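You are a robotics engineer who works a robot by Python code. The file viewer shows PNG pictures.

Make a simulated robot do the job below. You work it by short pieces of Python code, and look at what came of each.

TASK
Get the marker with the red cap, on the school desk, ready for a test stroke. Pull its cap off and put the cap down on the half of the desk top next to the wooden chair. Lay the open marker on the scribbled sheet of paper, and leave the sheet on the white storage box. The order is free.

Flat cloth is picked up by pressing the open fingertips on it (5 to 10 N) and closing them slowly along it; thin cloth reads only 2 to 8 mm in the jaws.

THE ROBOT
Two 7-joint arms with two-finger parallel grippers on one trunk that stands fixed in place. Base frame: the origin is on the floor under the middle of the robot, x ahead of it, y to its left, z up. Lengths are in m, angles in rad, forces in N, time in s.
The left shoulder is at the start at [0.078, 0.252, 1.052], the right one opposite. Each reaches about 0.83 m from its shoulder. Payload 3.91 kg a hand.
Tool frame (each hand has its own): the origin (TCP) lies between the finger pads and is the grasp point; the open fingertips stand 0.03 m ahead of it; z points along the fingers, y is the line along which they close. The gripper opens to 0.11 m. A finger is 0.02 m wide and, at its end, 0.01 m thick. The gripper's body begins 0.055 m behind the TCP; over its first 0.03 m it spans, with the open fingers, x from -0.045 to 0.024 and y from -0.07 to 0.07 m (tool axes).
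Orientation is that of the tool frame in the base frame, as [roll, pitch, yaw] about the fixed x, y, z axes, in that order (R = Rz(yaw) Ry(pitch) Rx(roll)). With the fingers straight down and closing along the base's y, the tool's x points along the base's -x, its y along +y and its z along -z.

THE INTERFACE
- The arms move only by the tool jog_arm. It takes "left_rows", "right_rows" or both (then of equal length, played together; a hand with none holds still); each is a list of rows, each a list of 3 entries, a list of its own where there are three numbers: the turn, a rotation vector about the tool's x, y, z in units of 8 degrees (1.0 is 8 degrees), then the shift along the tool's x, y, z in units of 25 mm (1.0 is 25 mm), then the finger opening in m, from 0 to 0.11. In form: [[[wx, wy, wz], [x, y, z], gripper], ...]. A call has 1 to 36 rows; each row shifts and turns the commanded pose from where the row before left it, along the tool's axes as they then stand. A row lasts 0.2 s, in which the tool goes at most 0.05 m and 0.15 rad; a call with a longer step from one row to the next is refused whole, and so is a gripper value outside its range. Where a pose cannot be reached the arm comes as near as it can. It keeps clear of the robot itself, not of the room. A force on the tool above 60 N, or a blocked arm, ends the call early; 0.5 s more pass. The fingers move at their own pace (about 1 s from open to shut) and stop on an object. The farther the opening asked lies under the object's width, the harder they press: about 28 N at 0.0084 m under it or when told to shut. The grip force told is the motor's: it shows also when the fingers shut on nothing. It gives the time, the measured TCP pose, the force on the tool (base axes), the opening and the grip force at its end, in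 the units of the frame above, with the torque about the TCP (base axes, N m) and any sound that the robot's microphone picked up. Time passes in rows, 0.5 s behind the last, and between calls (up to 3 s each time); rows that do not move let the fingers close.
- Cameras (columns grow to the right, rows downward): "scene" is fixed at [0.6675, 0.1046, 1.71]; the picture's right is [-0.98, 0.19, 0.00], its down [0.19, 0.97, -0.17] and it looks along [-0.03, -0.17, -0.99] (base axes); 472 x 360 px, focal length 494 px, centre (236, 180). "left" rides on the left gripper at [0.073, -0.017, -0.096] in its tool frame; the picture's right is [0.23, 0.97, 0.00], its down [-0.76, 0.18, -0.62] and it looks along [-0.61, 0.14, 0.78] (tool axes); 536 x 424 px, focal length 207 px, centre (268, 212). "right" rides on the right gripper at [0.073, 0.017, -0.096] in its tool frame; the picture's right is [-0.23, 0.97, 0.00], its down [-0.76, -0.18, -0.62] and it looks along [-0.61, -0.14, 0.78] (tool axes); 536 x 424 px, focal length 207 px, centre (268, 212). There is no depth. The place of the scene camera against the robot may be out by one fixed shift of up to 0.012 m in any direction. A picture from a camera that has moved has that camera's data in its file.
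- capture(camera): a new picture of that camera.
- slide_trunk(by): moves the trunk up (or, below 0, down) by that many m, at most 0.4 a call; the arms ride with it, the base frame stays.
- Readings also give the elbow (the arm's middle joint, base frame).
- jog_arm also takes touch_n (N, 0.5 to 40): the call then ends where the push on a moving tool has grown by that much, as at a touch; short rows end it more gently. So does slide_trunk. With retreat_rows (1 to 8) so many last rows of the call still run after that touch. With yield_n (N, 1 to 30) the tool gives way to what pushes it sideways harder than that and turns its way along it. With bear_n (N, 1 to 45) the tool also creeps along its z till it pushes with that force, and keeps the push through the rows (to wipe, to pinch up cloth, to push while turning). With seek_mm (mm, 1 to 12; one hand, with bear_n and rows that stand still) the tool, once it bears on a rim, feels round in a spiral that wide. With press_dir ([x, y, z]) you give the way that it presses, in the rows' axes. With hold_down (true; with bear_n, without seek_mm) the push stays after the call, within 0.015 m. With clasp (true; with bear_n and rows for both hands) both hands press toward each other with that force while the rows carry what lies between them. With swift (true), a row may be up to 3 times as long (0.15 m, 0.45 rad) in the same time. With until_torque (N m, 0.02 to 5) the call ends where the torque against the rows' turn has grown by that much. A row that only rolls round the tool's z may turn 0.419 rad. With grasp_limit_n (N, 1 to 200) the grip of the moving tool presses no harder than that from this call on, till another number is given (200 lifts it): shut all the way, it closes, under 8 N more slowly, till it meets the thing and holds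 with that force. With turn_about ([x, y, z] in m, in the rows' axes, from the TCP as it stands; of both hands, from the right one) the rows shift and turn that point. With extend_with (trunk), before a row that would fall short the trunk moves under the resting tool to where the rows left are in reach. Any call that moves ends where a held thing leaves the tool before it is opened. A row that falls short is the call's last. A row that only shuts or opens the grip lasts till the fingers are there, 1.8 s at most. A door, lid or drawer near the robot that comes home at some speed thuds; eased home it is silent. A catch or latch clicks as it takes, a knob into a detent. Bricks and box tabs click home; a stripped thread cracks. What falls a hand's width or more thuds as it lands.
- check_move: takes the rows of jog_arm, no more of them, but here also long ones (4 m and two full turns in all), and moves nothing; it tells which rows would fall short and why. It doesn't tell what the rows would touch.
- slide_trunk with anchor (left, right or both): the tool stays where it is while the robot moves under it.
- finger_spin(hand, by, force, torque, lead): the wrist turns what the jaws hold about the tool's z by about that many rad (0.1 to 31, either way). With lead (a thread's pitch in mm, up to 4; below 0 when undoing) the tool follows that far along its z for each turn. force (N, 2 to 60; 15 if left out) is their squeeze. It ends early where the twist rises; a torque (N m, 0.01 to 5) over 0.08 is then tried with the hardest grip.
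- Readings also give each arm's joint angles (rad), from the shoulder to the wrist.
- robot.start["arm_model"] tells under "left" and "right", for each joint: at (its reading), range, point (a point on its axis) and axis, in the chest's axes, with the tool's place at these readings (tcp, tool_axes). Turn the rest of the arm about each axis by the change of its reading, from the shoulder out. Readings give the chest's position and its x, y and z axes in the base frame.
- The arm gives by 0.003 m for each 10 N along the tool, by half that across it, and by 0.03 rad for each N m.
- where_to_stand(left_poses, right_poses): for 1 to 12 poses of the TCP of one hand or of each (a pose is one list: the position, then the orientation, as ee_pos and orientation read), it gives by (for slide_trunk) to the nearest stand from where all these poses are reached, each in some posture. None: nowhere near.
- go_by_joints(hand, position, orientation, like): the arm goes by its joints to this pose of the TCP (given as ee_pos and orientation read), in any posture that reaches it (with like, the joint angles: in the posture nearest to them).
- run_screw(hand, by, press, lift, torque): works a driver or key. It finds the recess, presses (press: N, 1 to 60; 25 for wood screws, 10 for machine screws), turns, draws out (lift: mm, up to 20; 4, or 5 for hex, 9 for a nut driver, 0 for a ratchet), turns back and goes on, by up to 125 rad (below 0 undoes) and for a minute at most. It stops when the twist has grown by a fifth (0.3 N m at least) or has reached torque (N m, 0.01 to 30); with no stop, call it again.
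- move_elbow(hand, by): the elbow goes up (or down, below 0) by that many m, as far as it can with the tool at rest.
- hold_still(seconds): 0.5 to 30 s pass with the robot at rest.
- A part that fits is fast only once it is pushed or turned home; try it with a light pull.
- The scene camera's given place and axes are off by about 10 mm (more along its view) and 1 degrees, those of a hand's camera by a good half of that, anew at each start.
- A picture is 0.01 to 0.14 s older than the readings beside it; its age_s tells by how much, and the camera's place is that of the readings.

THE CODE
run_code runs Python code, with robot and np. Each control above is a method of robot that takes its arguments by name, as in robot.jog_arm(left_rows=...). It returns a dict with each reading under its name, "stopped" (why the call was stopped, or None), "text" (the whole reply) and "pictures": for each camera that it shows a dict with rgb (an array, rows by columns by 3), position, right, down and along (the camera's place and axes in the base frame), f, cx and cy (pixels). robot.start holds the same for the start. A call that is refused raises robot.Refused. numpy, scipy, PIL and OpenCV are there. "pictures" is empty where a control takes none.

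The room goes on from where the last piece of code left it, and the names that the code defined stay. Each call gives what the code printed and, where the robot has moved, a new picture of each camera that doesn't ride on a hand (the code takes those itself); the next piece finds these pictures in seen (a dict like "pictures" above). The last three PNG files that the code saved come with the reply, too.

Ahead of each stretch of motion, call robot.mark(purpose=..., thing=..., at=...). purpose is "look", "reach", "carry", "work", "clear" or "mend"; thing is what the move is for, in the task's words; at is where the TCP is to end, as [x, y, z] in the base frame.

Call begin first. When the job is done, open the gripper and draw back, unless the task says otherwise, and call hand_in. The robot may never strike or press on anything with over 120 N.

Request:
begin()

```text
The code runs in /workdir/runs/start0.
time: 0.0
left_ee_pos: [0.3866, 0.1906, 1.091]
left_orientation: [-3.14, 0.001, -3.139]
left_ft_force: [0.1, 0.2, -0.2]
left_torque: [-0.01, 0.0, -0.02]
left_finger_gap: 0.1098
left_grasp_force: 0.0
left_joint angles: [2.423, 0.745, -1.134, 2.032, 2.075, -2.011, 1.449]
left_elbow: [0.3294, 0.4597, 1.135]
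right_ee_pos: [0.4778, -0.1413, 1.1474]
right_orientation: [-3.142, 0.002, 3.141]
right_ft_force: [-0.6, -0.1, 0.6]
right_torque: [-0.04, -0.03, 0.0]
right_finger_gap: 0.1101
right_grasp_force: 0.0
right_joint angles: [2.608, 0.494, -1.34, 1.532, -1.141, 2.011, -1.957]
right_elbow: [0.3496, -0.3826, 1.1973]
trunk travel left (down, up): [-0.315, 0.2]
chest position: [0.0616, 0.0005, 1.0637]
chest axes: [[0.8403, 0.0, -0.5421], [0.0, 1.0, 0.0], [0.5421, 0.0, 0.8403]]
at 0 s; pictures: scene
```

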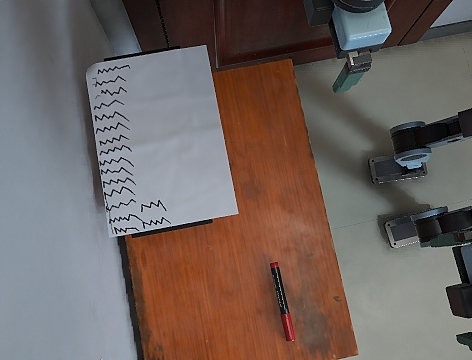

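```python
from PIL import Image
print(robot.start.keys())
print(robot.start['arm_model'])
def save(p,name,s=2):
    im=Image.fromarray(p['rgb']); im=im.resize((im.width*s,im.height*s),Image.LANCZOS); im.save(name)
P={}
for c in ['scene','left','right']:
    r=robot.capture(camera=c); p=r['pictures'][c]; P[c]=p
    print(c,{k:v for k,v in p.items() if k!='rgb'})
    save(p,c+'.png',3 if c=='scene' else 2)
```

```text
dict_keys(['stopped', 'text', 'time', 'left_ee_pos', 'left_orientation', 'left_ft_force', 'left_torque', 'left_finger_gap', 'left_grasp_force', 'left_joint angles', 'left_elbow', 'right_ee_pos', 'right_orientation', 'right_ft_force', 'right_torque', 'right_finger_gap', 'right_grasp_force', 'right_joint angles', 'right_elbow', 'trunk travel left (down, up)', 'chest position', 'chest axes', 'pictures', 'arm_model'])
{'left': {'at': [2.42199, 0.74456, -1.13377, 2.03087, 2.07485, -2.0101, 1.44932], 'range': [[-1.15192, 2.96706], [-0.40143, 2.56563], [-2.56563, 2.56563], [0.03491, 2.51327], [-2.86234, 2.86234], [-2.00713, 2.00713], [-3.00197, 3.00197]], 'point': [[0.02, 0.182, 0.0], [0.02, 0.252, 0.0], [0.0684, 0.3197, 0.0552], [0.1839, 0.4575, 0.2063], [0.1845, 0.3786, 0.2721], [0.1557, 0.191, 0.3595], [0.1855, 0.191, 0.3132]], 'axis': [[0.0, -1.0, 0.0], [-0.752, 0.0, 0.6591], [-0.4847, -0.6776, -0.5531], [0.8704, -0.3113, -0.3814], [0.1379, 0.8979, -0.4181], [-0.8343, -0.1222, -0.5377], [-0.5418, 0.001, 0.8405]], 'slides': [False, False, False, False, False, False, False], 'tcp': [0.2587, 0.1908, 0.1998], 'tool_axes': [[-0.8405, -0.001, -0.5418], [-0.0003, 1.0, -0.0014], [0.5418, -0.001, -0.8405]]}, 'right': {'at': [2.60682, 0.49323, -1.33989, 1.53275, -1.14127, 2.00992, -1.95634], 'range': [[-1.15192, 2.96706], [-0.40143, 2.56563], [-2.56563, 2.56563], [0.03491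, 2.51327], [-2.86234, 2.86234], [-2.00713, 2.00713], [-3.00197, 3.00197]], 'point': [[0.02, -0.182, 0.0], [0.02, -0.252, 0.0], [0.0648, -0.2993, 0.0757], [0.1705, -0.3839, 0.2676], [0.1894, -0.3166, 0.343], [0.2009, -0.1414, 0.4561], [0.2307, -0.1414, 0.4099]], 'axis': [[0.0, -1.0, 0.0], [0.8604, 0.0, -0.5097], [0.4489, -0.4735, 0.7578], [-0.8928, -0.2016, 0.4029], [0.055, 0.8388, 0.5417], [-0.7783, 0.3759, -0.503], [0.5428, -0.0001, -0.8399]], 'slides': [False, False, False, False, False, False, False], 'tcp': [0.304, -0.1414, 0.2966], 'tool_axes': [[-0.8399, -0.0001, -0.5428], [0.0, 1.0, -0.0001], [0.5428, -0.0001, -0.8399]]}}
scene {'position': array([0.6675, 0.1046, 1.71  ]), 'right': array([-0.9818,  0.1901,  0.    ]), 'down': array([ 0.1873,  0.9676, -0.169 ]), 'along': array([-0.0321, -0.166 , -0.9856]), 'f': 494.5, 'cx': 236.0, 'cy': 180.0, 'age_s': 0.037}
left {'position': array([0.3143, 0.1737, 1.1856]), 'right': array([-0.2274,  0.9738, -0.0014]), 'down': array([0.7615, 0.1787, 0.6231]), 'along': array([ 0.607 ,  0.1406, -0.7822]), 'f': 207.0, 'cx': 268.0, 'cy': 212.0, 'age_s': 0.049}
right {'position': array([ 0.4028, -0.1257,  1.2448]), 'right': array([2.281e-01, 9.737e-01, 9.000e-04]), 'down': array([ 0.7602, -0.1788,  0.6245]), 'along': array([ 0.6082, -0.1418, -0.781 ]), 'f': 207.0, 'cx': 268.0, 'cy': 212.0, 'age_s': 0.044}
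at 0 s; pictures: scene.png, left.png, right.png
```

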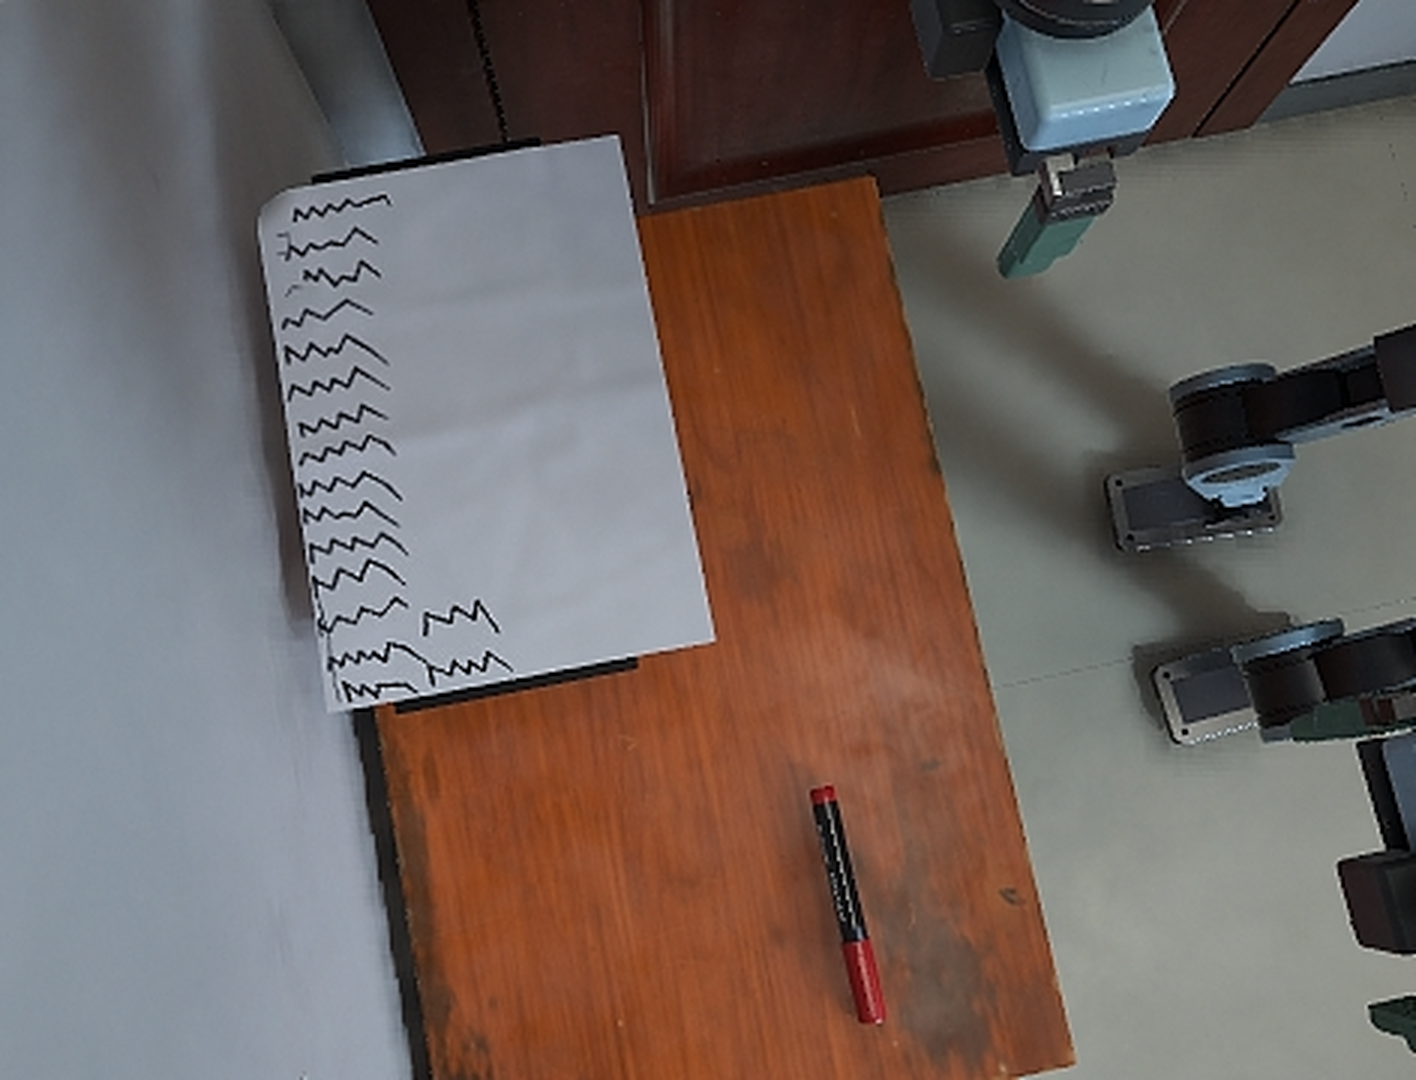

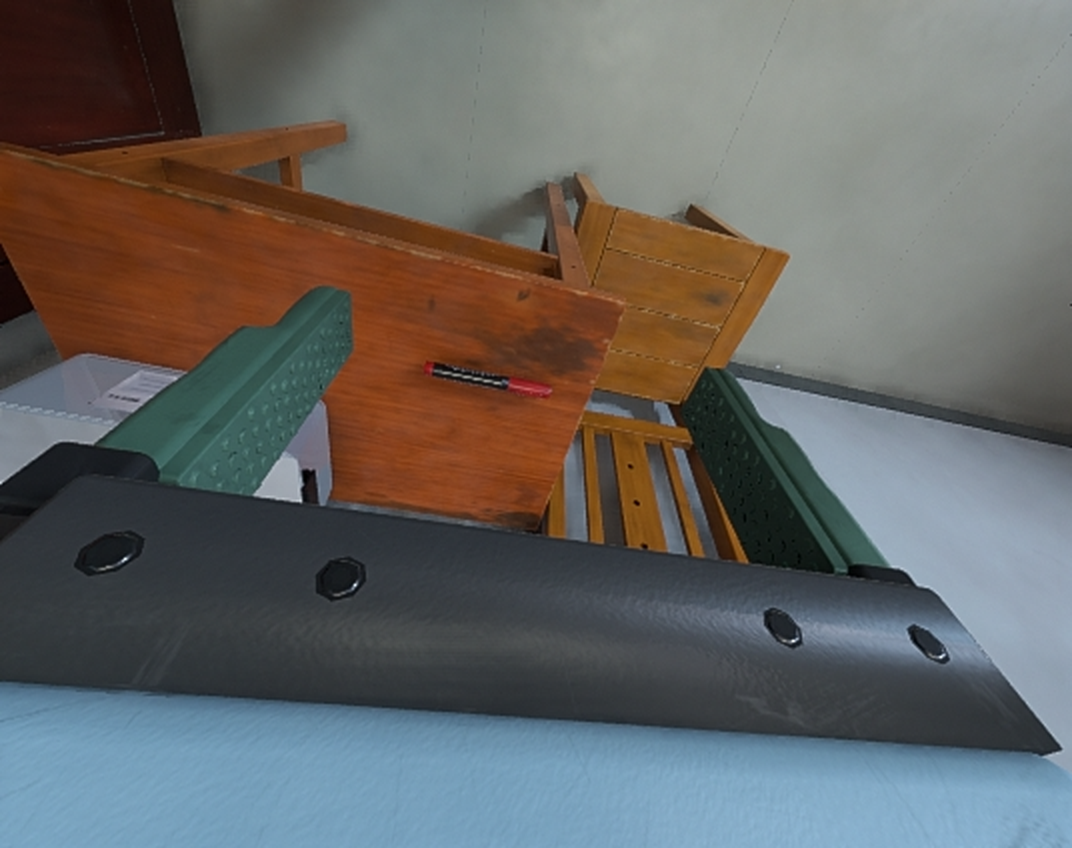

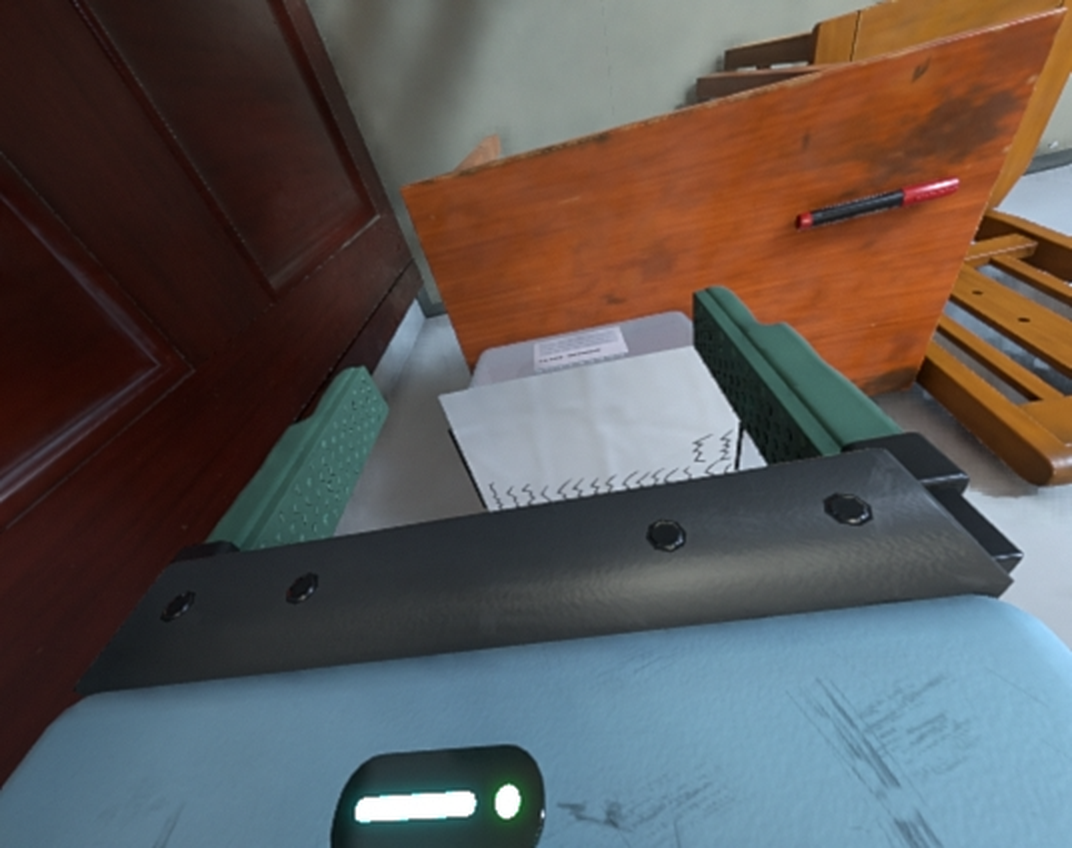

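```python
def ray(p,u,v):
    d=np.array(p['along'])+np.array(p['right'])*(u-p['cx'])/p['f']+np.array(p['down'])*(v-p['cy'])/p['f']
    return np.array(p['position']),d/np.linalg.norm(d)
def tri(rays):
    A=np.zeros((3,3));b=np.zeros(3)
    for o,d in rays:
        M=np.eye(3)-np.outer(d,d);A+=M;b+=M@o
    x=np.linalg.solve(A,b)
    return x,[round(float(np.linalg.norm(np.cross(x-o,d))),4) for o,d in rays]
def onz(p,u,v,z):
    o,d=ray(p,u,v);return o+d*(z-o[2])/d[2]
def proj(p,X):
    d=np.array(X)-p['position'];z=d@p['along']
    return np.array([p['cx']+p['f']*(d@p['right'])/z,p['cy']+p['f']*(d@p['down'])/z])
S={'scene':3,'left':2,'right':2}
pts={'butt':dict(scene=(822,788),left=(425,368),right=(797,222)),
'capend':dict(scene=(873,1022),left=(551,391),right=(958,184)),
'junc':dict(scene=(856,940),left=(509,383),right=(903,197)),
'deskNL':dict(scene=(1075,1063),left=(625,301),right=(1064,9)),
'deskNR':dict(scene=(876,177),right=(402,188)),
'deskFL':dict(left=(537,530),right=(915,386)),
'sheetNR':dict(scene=(617,135),right=(439,395)),
'sheetNL':dict(scene=(714,640),right=(695,346)),
'scr':dict(scene=(498,632),right=(708,436)),
'knot':dict(scene=(1010,895),left=(523,295),right=(921,69))}
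for k,v in pts.items():
    print(k,*tri([ray(P[c],u/S[c],w/S[c]) for c,(u,w) in v.items()]))
def crop(p,box,name,s=8):
    im=Image.fromarray(p['rgb']).crop(box); im.resize((im.width*s,im.height*s),Image.BICUBIC).save(name)
crop(P['scene'],(240,250,330,355),'a.png',10)
crop(P['right'],(385,75,495,130),'b.png',10)
crop(P['left'],(200,165,290,215),'c.png',12)
```

```text
butt [0.58393756 0.11293799 0.76885534] [0.0128, 0.0088, 0.0155]
capend [0.58179905 0.2601256  0.77130608] [0.0133, 0.0059, 0.0162]
junc [0.5817706  0.20981359 0.772073  ] [0.0134, 0.007, 0.0162]
deskNL [0.46289842 0.31046049 0.75435493] [0.0135, 0.0043, 0.0148]
deskNR [ 0.45629962 -0.3131732   0.66153025] [0.0054, 0.0054]
deskFL [0.808261   0.28904383 0.79649561] [0.0045, 0.0045]
sheetNR [ 0.64625374 -0.30050246  0.84509414] [0.0015, 0.0015]
sheetNL [0.65258583 0.0066848  0.82843512] [0.0111, 0.0111]
scr [ 0.76485597 -0.0028441   0.86782558] [0.0056, 0.0056]
knot [0.47901502 0.20306012 0.75955096] [0.015, 0.0056, 0.0165]
at 0 s; pictures: a.png, b.png, c.png
```

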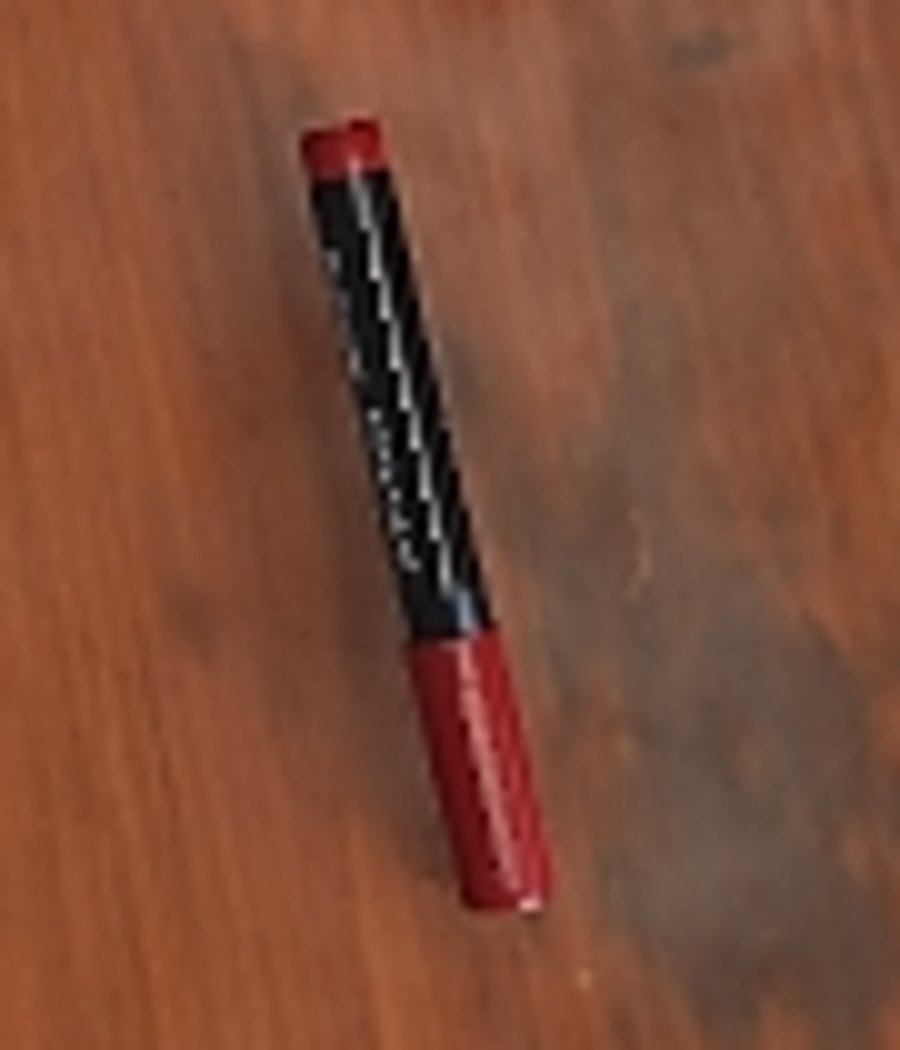

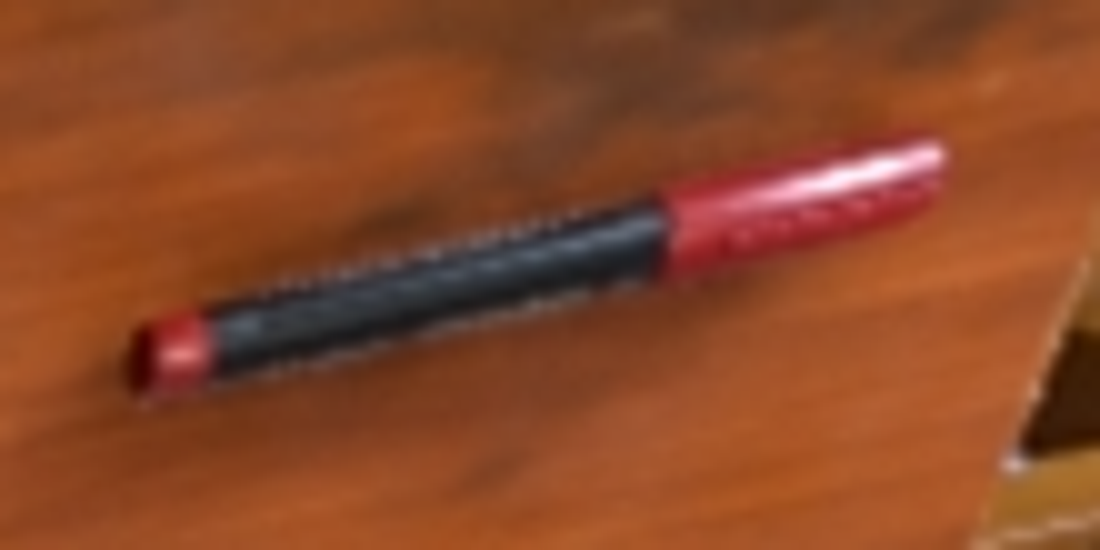

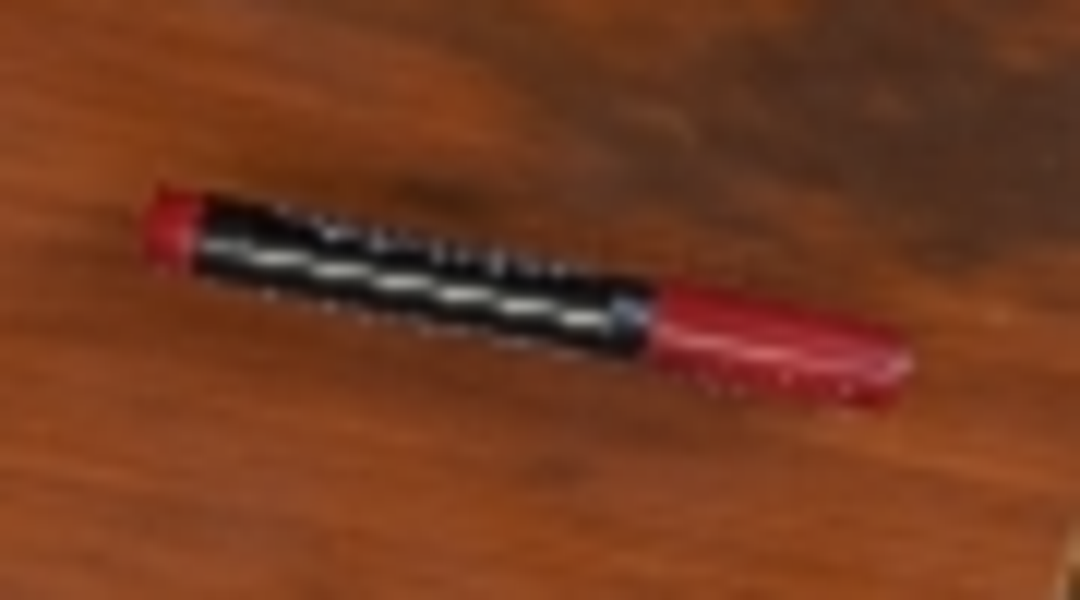

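```python
from scipy.spatial.transform import Rotation as Rot, Slerp
for n,uv in dict(door1=(885,197),door2=(1270,120)).items(): print(n,onz(P['scene'],uv[0]/3,uv[1]/3,0))
for z in (0.87,0.89,0.91):
    c=[onz(P['scene'],u/3,v/3,z) for u,v in [(617,135),(714,640),(329,712),(255,195)]]
    print(z,np.round(c,3).tolist(),[round(np.linalg.norm(c[i]-c[(i+1)%4]),3) for i in range(4)])
print([onz(P['scene'],u/3,v/3,0.76).round(3) for u,v in [(876,177),(1075,1063),(378,710),(432,1075)]])
def Rof(o): return Rot.from_euler('xyz',o).as_matrix()
def Rdown(yaw,tilt=0):
    # tilt>0: top of the hand leans toward the tool's +x (camera side)
    return Rof([np.pi,0,yaw])@Rot.from_rotvec([0,-np.radians(tilt),0]).as_matrix()
st=robot.start
def pose(h): return np.array(st[h+'_ee_pos']),Rof(st[h+'_orientation'])
def to_rows(p0,R0,path):
    rows=[]
    for p,R,g in path:
        rows.append([(Rot.from_matrix(R0.T@R).as_rotvec()/np.radians(8)).tolist(),(R0.T@(p-p0)/0.025).tolist(),float(g)])
        p0,R0=p,R
    return rows
def ease(n):
    t=np.arange(1,n+1)/n
    return 0.4*t+0.6*(3*t*t-2*t**3)
def path(p0,R0,p1,R1,n,g0,g1=None,via=None):
    g1=g0 if g1 is None else g1
    sl=Slerp([0,1],Rot.from_matrix([R0,R1]));out=[]
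    C=[np.array(p0)]+[np.array(v) for v in (via or [])]+[np.array(p1)]
    for s in ease(n):
        s=min(s,1.0);Q=list(C)
        while len(Q)>1: Q=[(1-s)*a+s*b for a,b in zip(Q[:-1],Q[1:])]
        out.append((Q[0],sl(s).as_matrix(),g0+(g1-g0)*s))
    return out
RR=Rdown(-np.pi/2,5);RL=Rdown(np.pi/2,20)
print(RR.round(2),RL.round(2))
A=np.array
rp=[(A([.58,.14,.89]),RR,.05),(A([.58,.14,.79]),RR,.05),(A([.56,.04,.96]),RR,.016),(A([.56,.04,.96]),RR,.016),(A([.56,.02,.96]),RR,.016),(A([.73,-.15,.97]),RR,.016),(A([.73,-.15,.92]),RR,.016)]
lp=[(A([.50,.28,1.03]),RL,.05),(A([.50,.28,1.03]),RL,.05),(A([.56,.18,1.02]),RL,.05),(A([.56,.145,.96]),RL,.05),(A([.56,.19,.96]),RL,.018),(A([.58,.2,.85]),RL,.018),(A([.58,.2,.79]),RL,.018)]
r=robot.check_move(right_rows=to_rows(*pose('right'),rp),left_rows=to_rows(*pose('left'),lp));print(r)
```

```text
door1 [ 3.19643925e-01 -5.58492626e-01 -2.22044605e-16]
door2 [-0.16596351 -0.56631373  0.        ]
0.87 [[0.647, -0.29, 0.87], [0.648, 0.02, 0.87], [0.868, 0.019, 0.87], [0.866, -0.294, 0.87]] [np.float64(0.311), np.float64(0.221), np.float64(0.313), np.float64(0.22)]
0.89 [[0.647, -0.281, 0.89], [0.648, 0.022, 0.89], [0.864, 0.021, 0.89], [0.862, -0.285, 0.89]] [np.float64(0.303), np.float64(0.215), np.float64(0.306), np.float64(0.214)]
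0.91 [[0.648, -0.272, 0.91], [0.649, 0.024, 0.91], [0.859, 0.023, 0.91], [0.857, -0.275, 0.91]] [np.float64(0.296), np.float64(0.21), np.float64(0.298), np.float64(0.209)]
[array([ 0.477, -0.279,  0.76 ]), array([0.478, 0.307, 0.76 ]), array([0.864, 0.013, 0.76 ]), array([0.865, 0.239, 0.76 ])]
[[ 0.   -1.   -0.  ]
 [-1.   -0.    0.09]
 [-0.09  0.   -1.  ]] [[ 0.    1.    0.  ]
 [ 0.94 -0.   -0.34]
 [-0.34  0.   -0.94]]
{'stopped': None, 'text': 'right hand would fall short: row 1, 2, 3, 4, 5, 6, 7 (row 1: joint 7 at its end (1 is at the shoulder); short by 0.124 m and 0.506 rad; no clear posture reaches the last pose from here; it does with the tool turned by [0.0, -0.524, -0.052] rad about the base axes; with extend_with the robot looks for a place from which the rows are in reach)', 'right hand would fall short': 'row 1, 2, 3, 4, 5, 6, 7 (row 1: joint 7 at its end (1 is at the shoulder); short by 0.124 m and 0.506 rad; no clear posture reaches the last pose from here; it does with the tool turned by [0.0, -0.524, -0.052] rad about the base axes; with extend_with the robot looks for a place from which the rows are in reach)', 'pictures': {}}
at 0 s; pictures: scene
```

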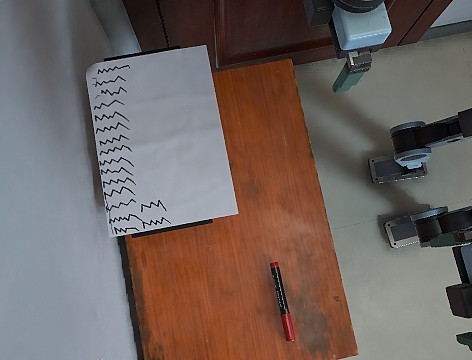

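```python
from scipy.optimize import least_squares
AM=robot.start['arm_model']
def fk(h,q,chest=None,full=False):
    m=AM[h];R=np.eye(3);t=np.zeros(3);pts=[]
    for i in range(7):
        a=A(m['axis'][i]);a=a/np.linalg.norm(a);p=A(m['point'][i])
        pts.append(R@p+t)
        Ri=Rot.from_rotvec(a*(q[i]-m['at'][i])).as_matrix()
        t=R@(p-Ri@p)+t;R=R@Ri
    cp,ca=chest or (A(st['chest position']),A(st['chest axes']).T)
    p=cp+ca@(R@A(m['tcp'])+t);Rt=ca@R@A(m['tool_axes']).T
    return (p,Rt,[cp+ca@x for x in pts]) if full else (p,Rt)
for h in('left','right'):
    p,R,pp=fk(h,st[h+'_joint angles'],full=True);print(p.round(4),R.round(3).tolist(),np.round(pp,3).tolist())
def ik(h,p,R,q0,chest=None):
    lo,hi=A(AM[h]['range']).T;q0=np.clip(q0,lo+1e-3,hi-1e-3)
    def f(q):
        a,B=fk(h,q,chest);return np.r_[(a-p)*5,Rot.from_matrix(B@R.T).as_rotvec(),0.01*(q-q0)]
    s=least_squares(f,q0,bounds=(lo,hi));return s.x,np.linalg.norm(s.fun[:6])
def sim(h,wps,chest=None,n=8):
    q=A(st[h+'_joint angles']);p0,R0=fk(h,q,chest)
    for p,R,*_ in wps:
        worst=0
        for a,B,g in path(p0,R0,p,R,n,0): q,e=ik(h,a,B,q,chest);worst=max(worst,e)
        print(h,np.round(p,3),'q',q.round(2),'err',round(e,3),round(worst,3),'elbow',fk(h,q,chest,True)[2][3].round(2));p0,R0=p,R
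print('cam out');sim('right',rp);sim('left',lp)
print('cam in');sim('right',[(p,Rdown(np.pi/2,-10)) for p,*_ in rp]);sim('left',[(p,Rdown(-np.pi/2,-40)) for p,*_ in lp])
```

```text
[0.387  0.1916 1.0915] [[-1.0, -0.0, 0.001], [-0.0, 1.0, 0.001], [-0.001, 0.0, -1.0]] [[0.078, 0.182, 1.053], [0.078, 0.252, 1.053], [0.149, 0.32, 1.073], [0.328, 0.458, 1.138], [0.364, 0.379, 1.193], [0.387, 0.191, 1.282], [0.387, 0.192, 1.226]]
[ 0.4778 -0.1414  1.1487] [[-1.0, 0.001, 0.001], [0.0, 1.0, -0.0], [-0.001, -0.0, -1.0]] [[0.078, -0.182, 1.053], [0.078, -0.252, 1.053], [0.157, -0.299, 1.092], [0.35, -0.384, 1.196], [0.406, -0.316, 1.25], [0.478, -0.141, 1.339], [0.478, -0.141, 1.284]]
cam out
right [0.58 0.14 0.89] q [ 2.34 -0.11 -1.79  1.31 -1.57  1.2  -3.  ] err 0.43 0.43 elbow [ 0.4  -0.19  1.11]
right [0.58 0.14 0.79] q [ 2.29 -0.18 -2.05  1.27 -1.57  0.95 -3.  ] err 0.399 0.427 elbow [ 0.4  -0.17  1.09]
right [0.56 0.04 0.96] q [ 2.33  0.16 -1.55  1.56 -1.57  1.49 -3.  ] err 0.402 0.402 elbow [ 0.41 -0.27  1.12]
right [0.56 0.04 0.96] q [ 2.33  0.16 -1.55  1.56 -1.57  1.49 -3.  ] err 0.402 0.402 elbow [ 0.41 -0.27  1.12]
right [0.56 0.02 0.96] q [ 2.33  0.21 -1.55  1.61 -1.57  1.5  -3.  ] err 0.407 0.407 elbow [ 0.4  -0.29  1.12]
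right [ 0.73 -0.15  0.97] q [ 2.83  0.23 -2.57  1.6  -1.64  0.5  -3.  ] err 0.807 0.807 elbow [ 0.35 -0.31  1.24]
right [ 0.73 -0.15  0.92] q [ 2.74  0.23 -2.57  1.57 -1.68  0.49 -3.  ] err 0.755 0.803 elbow [ 0.36 -0.31  1.22]
left [0.5  0.28 1.03] q [ 2.02  0.94 -0.92  1.74  1.85 -1.87 -0.68] err 0.0 0.0 elbow [0.29 0.51 1.05]
left [0.5  0.28 1.03] q [ 2.02  0.94 -0.92  1.74  1.85 -1.87 -0.68] err 0.0 0.0 elbow [0.29 0.51 1.05]
left [0.56 0.18 1.02] q [ 2.08  0.63 -1.02  1.53  1.72 -1.81 -0.63] err 0.0 0.0 elbow [0.36 0.43 1.05]
left [0.56  0.145 0.96 ] q [ 1.98  0.6  -1.07  1.59  1.64 -1.7  -0.59] err 0.0 0.0 elbow [0.37 0.42 1.02]
left [0.56 0.19 0.96] q [ 1.96  0.7  -1.04  1.6   1.67 -1.72 -0.67] err 0.0 0.0 elbow [0.35 0.45 1.02]
left [0.58 0.2  0.85] q [ 1.79  0.7  -1.11  1.54  1.55 -1.54 -0.81] err 0.0 0.0 elbow [0.34 0.45 0.97]
left [0.58 0.2  0.79] q [ 1.7   0.7  -1.14  1.5   1.49 -1.44 -0.86] err 0.0 0.0 elbow [0.33 0.45 0.95]
cam in
right [0.58 0.14 0.89] q [ 2.23 -0.26 -1.67  0.76 -1.33  1.41 -0.57] err 0.0 0.0 elbow [ 0.39 -0.14  1.08]
right [0.58 0.14 0.79] q [ 2.07 -0.28 -1.75  0.71 -1.4   1.27 -0.6 ] err 0.0 0.0 elbow [ 0.39 -0.13  1.02]
right [0.56 0.04 0.96] q [ 2.37  0.11 -1.62  1.25 -1.28  1.46 -0.44] err 0.0 0.0 elbow [ 0.4  -0.26  1.13]
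right [0.56 0.04 0.96] q [ 2.37  0.11 -1.62  1.25 -1.28  1.46 -0.44] err 0.0 0.0 elbow [ 0.4  -0.26  1.13]
right [0.56 0.02 0.96] q [ 2.37  0.17 -1.62  1.3  -1.28  1.46 -0.44] err 0.0 0.0 elbow [ 0.4  -0.28  1.13]
right [ 0.73 -0.15  0.97] q [ 2.31 -0.01 -1.63  0.19 -1.31  1.63 -1.35] err 0.075 0.075 elbow [ 0.41 -0.22  1.11]
right [ 0.73 -0.15  0.92] q [ 2.23 -0.01 -1.61  0.19 -1.35  1.58 -1.36] err 0.053 0.073 elbow [ 0.41 -0.22  1.08]
left [0.5  0.28 1.03] q [ 2.17  1.13 -1.24  1.72  2.2  -1.49  2.26] err 0.0 0.0 elbow [0.25 0.54 1.07]
left [0.5  0.28 1.03] q [ 2.17  1.13 -1.24  1.72  2.2  -1.49  2.26] err 0.0 0.0 elbow [0.25 0.54 1.07]
left [0.56 0.18 1.02] q [ 2.19  0.83 -1.29  1.56  2.1  -1.39  2.35] err 0.0 0.0 elbow [0.32 0.48 1.07]
left [0.56  0.145 0.96 ] q [ 2.09  0.79 -1.34  1.62  2.02 -1.25  2.36] err 0.0 0.0 elbow [0.33 0.47 1.05]
left [0.56 0.19 0.96] q [ 2.08  0.87 -1.32  1.61  2.06 -1.3   2.28] err 0.0 0.0 elbow [0.31 0.49 1.05]
left [0.58 0.2  0.85] q [ 1.9   0.84 -1.38  1.5   2.   -1.18  2.09] err 0.0 0.0 elbow [0.32 0.48 1.  ]
left [0.58 0.2  0.79] q [ 1.81  0.82 -1.4   1.45  1.98 -1.1   2.  ] err 0.0 0.0 elbow [0.32 0.48 0.98]
at 0 s; pictures: none, as the robot has not moved
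```

```python
RR=Rdown(np.pi/2,-18);RL=Rdown(np.pi/2,22);RS=Rdown(np.radians(50),-18)
print(RR.round(2))
rp=[(A([.575,.115,.87]),RR,.05),(A([.58,.14,.795]),RR,.05),(A([.56,.04,.95]),RR,.016),(A([.56,.04,.95]),RR,.016),(A([.56,.02,.95]),RR,.016),(A([.70,-.15,.99]),RS,.016),(A([.71,-.15,.93]),RS,.016)]
lp=[(A([.48,.30,1.03]),RL,.05),(A([.48,.30,1.03]),RL,.05),(A([.56,.18,1.0]),RL,.05),(A([.56,.14,.95]),RL,.05),(A([.56,.19,.95]),RL,.018),(A([.58,.2,.85]),RL,.018),(A([.6,.18,.79]),RL,.018)]
r=robot.check_move(right_rows=to_rows(*pose('right'),rp),left_rows=to_rows(*pose('left'),lp));print(r['text'])
sim('right',rp);sim('left',lp)
```

```text
[[ 0.    1.    0.  ]
 [ 0.95 -0.    0.31]
 [ 0.31  0.   -0.95]]
every row is in reach
right [0.575 0.115 0.87 ] q [ 2.18 -0.05 -1.65  1.05 -1.35  1.24 -0.5 ] err 0.0 0.0 elbow [ 0.41 -0.2   1.06]
right [0.58  0.14  0.795] q [ 2.05 -0.17 -1.7   0.86 -1.39  1.16 -0.58] err 0.0 0.0 elbow [ 0.4  -0.17  1.02]
right [0.56 0.04 0.95] q [ 2.31  0.19 -1.59  1.33 -1.28  1.34 -0.44] err 0.0 0.0 elbow [ 0.41 -0.29  1.11]
right [0.56 0.04 0.95] q [ 2.31  0.19 -1.59  1.33 -1.28  1.34 -0.44] err 0.0 0.0 elbow [ 0.41 -0.29  1.11]
right [0.56 0.02 0.95] q [ 2.31  0.25 -1.59  1.38 -1.28  1.34 -0.45] err 0.0 0.0 elbow [ 0.4  -0.3   1.11]
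right [ 0.7  -0.15  0.99] q [ 2.37  0.35 -1.64  0.94 -1.31  1.4  -0.29] err 0.0 0.0 elbow [ 0.39 -0.34  1.12]
right [ 0.71 -0.15  0.93] q [ 2.28  0.35 -1.67  0.93 -1.34  1.31 -0.31] err 0.0 0.0 elbow [ 0.4  -0.34  1.09]
left [0.48 0.3  1.03] q [ 1.99  1.03 -0.88  1.8   1.91 -1.85 -0.7 ] err 0.0 0.0 elbow [0.27 0.53 1.04]
left [0.48 0.3  1.03] q [ 1.99  1.03 -0.88  1.8   1.91 -1.85 -0.7 ] err 0.0 0.0 elbow [0.27 0.53 1.04]
left [0.56 0.18 1.  ] q [ 2.03  0.66 -1.01  1.56  1.72 -1.75 -0.64] err 0.0 0.0 elbow [0.36 0.44 1.04]
left [0.56 0.14 0.95] q [ 1.95  0.61 -1.06  1.6   1.64 -1.66 -0.59] err 0.0 0.0 elbow [0.36 0.42 1.01]
left [0.56 0.19 0.95] q [ 1.93  0.71 -1.03  1.61  1.67 -1.68 -0.68] err 0.0 0.0 elbow [0.34 0.45 1.01]
left [0.58 0.2  0.85] q [ 1.78  0.71 -1.09  1.53  1.57 -1.52 -0.82] err 0.0 0.0 elbow [0.33 0.45 0.97]
left [0.6  0.18 0.79] q [ 1.72  0.62 -1.14  1.4   1.5  -1.43 -0.89] err 0.0 0.0 elbow [0.34 0.42 0.95]
at 0 s; pictures: scene
```

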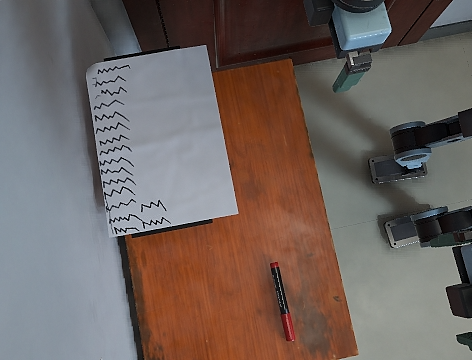

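```python
def show(r):
    print('stopped',r['stopped'])
    print('\n'.join(l for l in r['text'].split('\n') if not l.startswith(('chest','trunk'))))
def go(right=None,left=None,**kw):
    global st
    a={}
    if right: a['right_rows']=to_rows(*pose('right'),right)
    if left: a['left_rows']=to_rows(*pose('left'),left)
    r=robot.jog_arm(**a,**kw);st={**st,**r};show(r);return r
H=[dict(P)]
def snap(cams=('scene','left','right')):
    D={}
    for c in cams:
        D[c]=robot.capture(camera=c)['pictures'][c];save(D[c],c+'.png',3 if c=='scene' else 2)
    D['st']=dict(st);H.append(D);return D
H[0]['st']=dict(robot.start)
robot.mark(purpose='reach',thing='marker with the red cap',at=[.578,.115,.87])
go(right=path(*pose('right'),[.578,.115,.87],RR,17,.11,.05,via=[[.55,.07,1.03]]),left=path(*pose('left'),[.54,.30,1.01],RL,17,.11,.05))
D=snap()
```

```text
stopped None
time: 3.9
left_ee_pos: [0.5406, 0.2999, 1.009]
left_orientation: [-3.138, 0.385, 1.572]
left_ft_force: [0.9, 0.0, 0.0]
left_torque: [-0.01, -0.01, -0.03]
left_finger_gap: 0.0498
left_grasp_force: 0.1
left_joint angles: [2.187, 0.963, -1.225, 1.564, 1.913, -1.719, -0.878]
left_elbow: [0.2914, 0.5096, 1.0712]
right_ee_pos: [0.578, 0.1144, 0.8704]
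right_orientation: [-3.139, -0.316, 1.574]
right_ft_force: [-0.6, -0.3, -0.2]
right_torque: [0.0, 0.02, 0.0]
right_finger_gap: 0.0502
right_grasp_force: 0.0
right_joint angles: [2.234, -0.066, -1.737, 1.028, -1.244, 1.197, -0.534]
right_elbow: [0.4079, -0.2001, 1.076]
left joints allow a turn about the tool's z of: [2.094, -4.014]
right joints allow a turn about the tool's z of: [3.665, -2.443]
at 4 s; pictures: scene, scene.png, left.png, right.png
```

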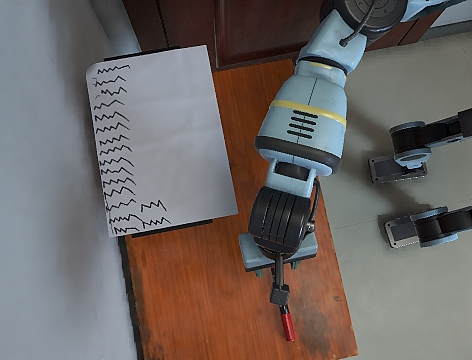

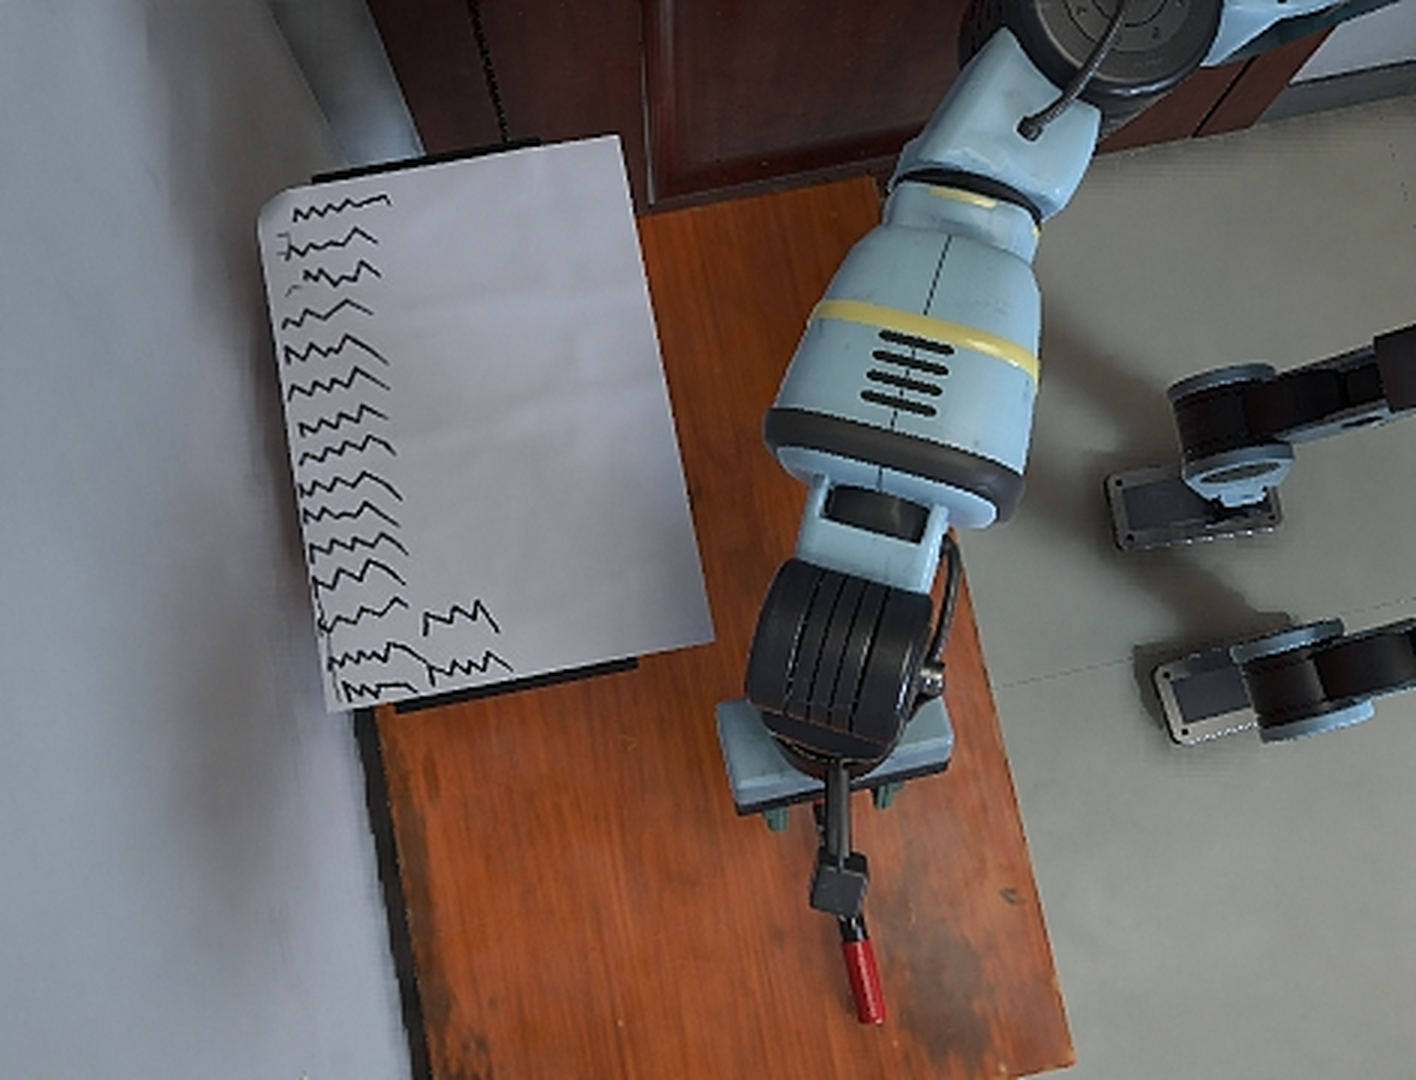

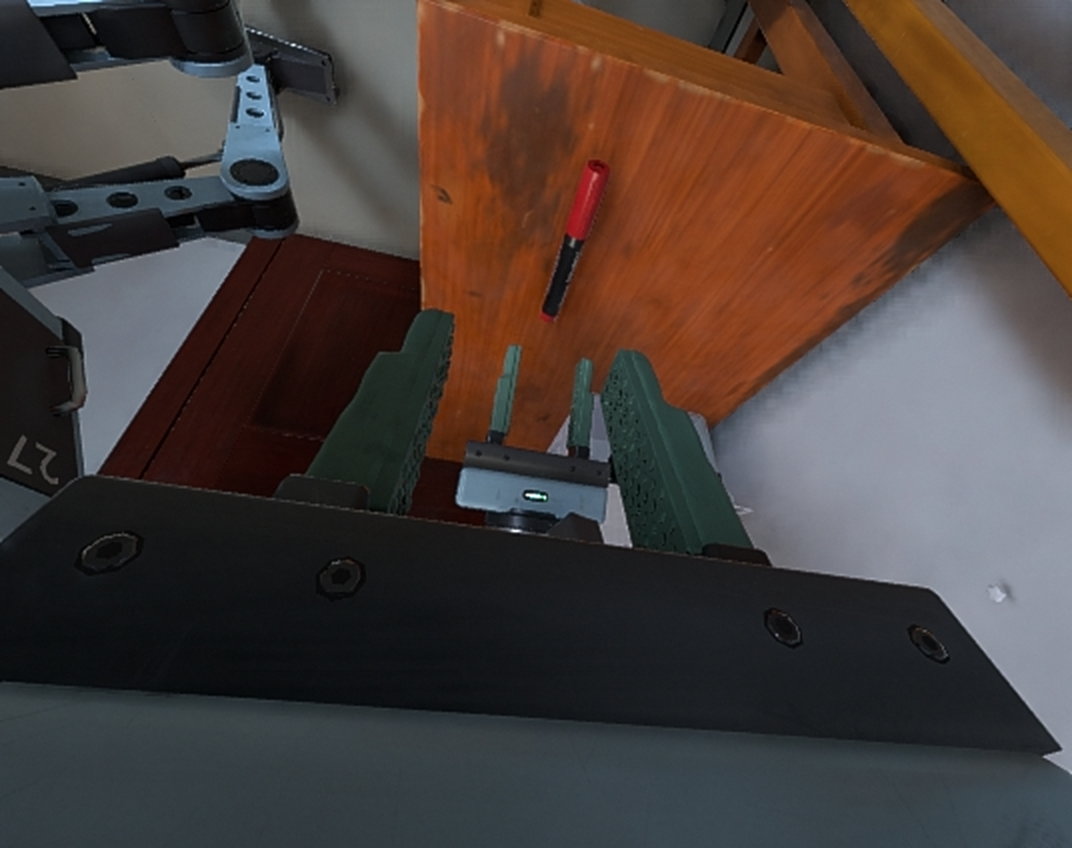

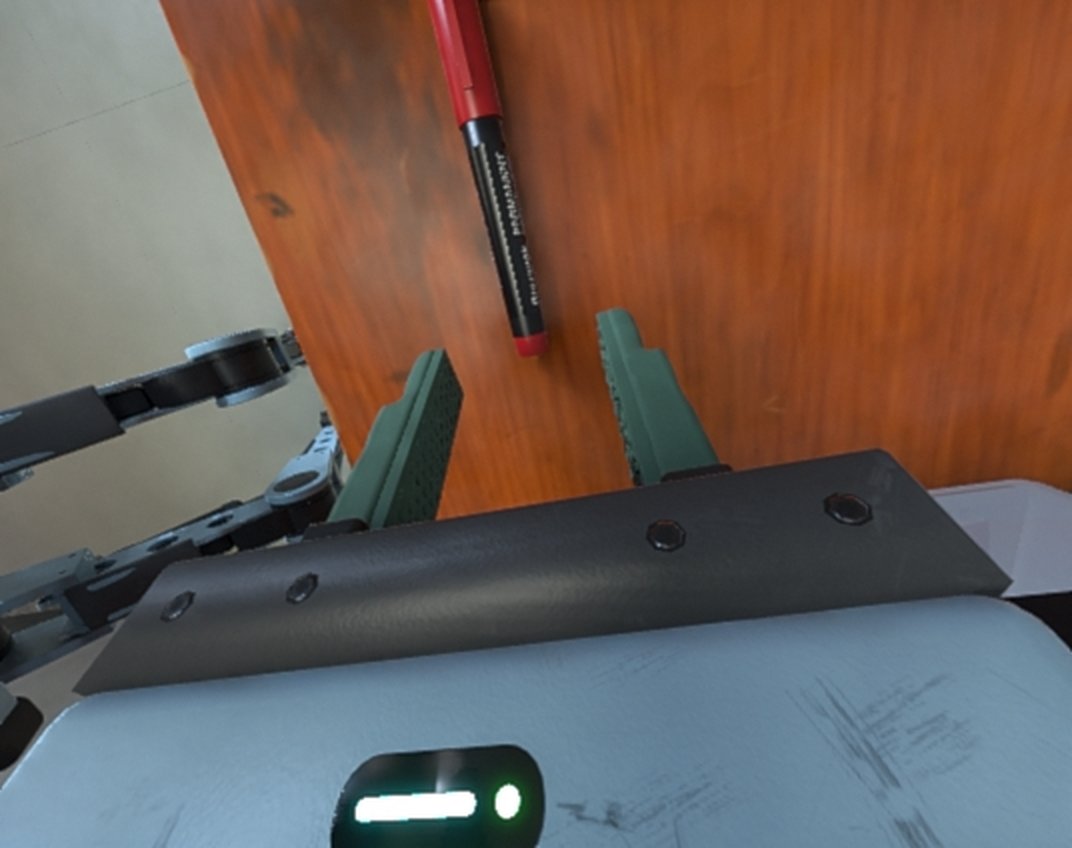

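```python
crop(D['left'],(220,70,330,270),'a.png',6)
crop(D['right'],(190,0,340,215),'b.png',6)
crop(D['scene'],(235,245,325,350),'c.png',10)
```

```text
at 4 s; pictures: a.png, b.png, c.png
```

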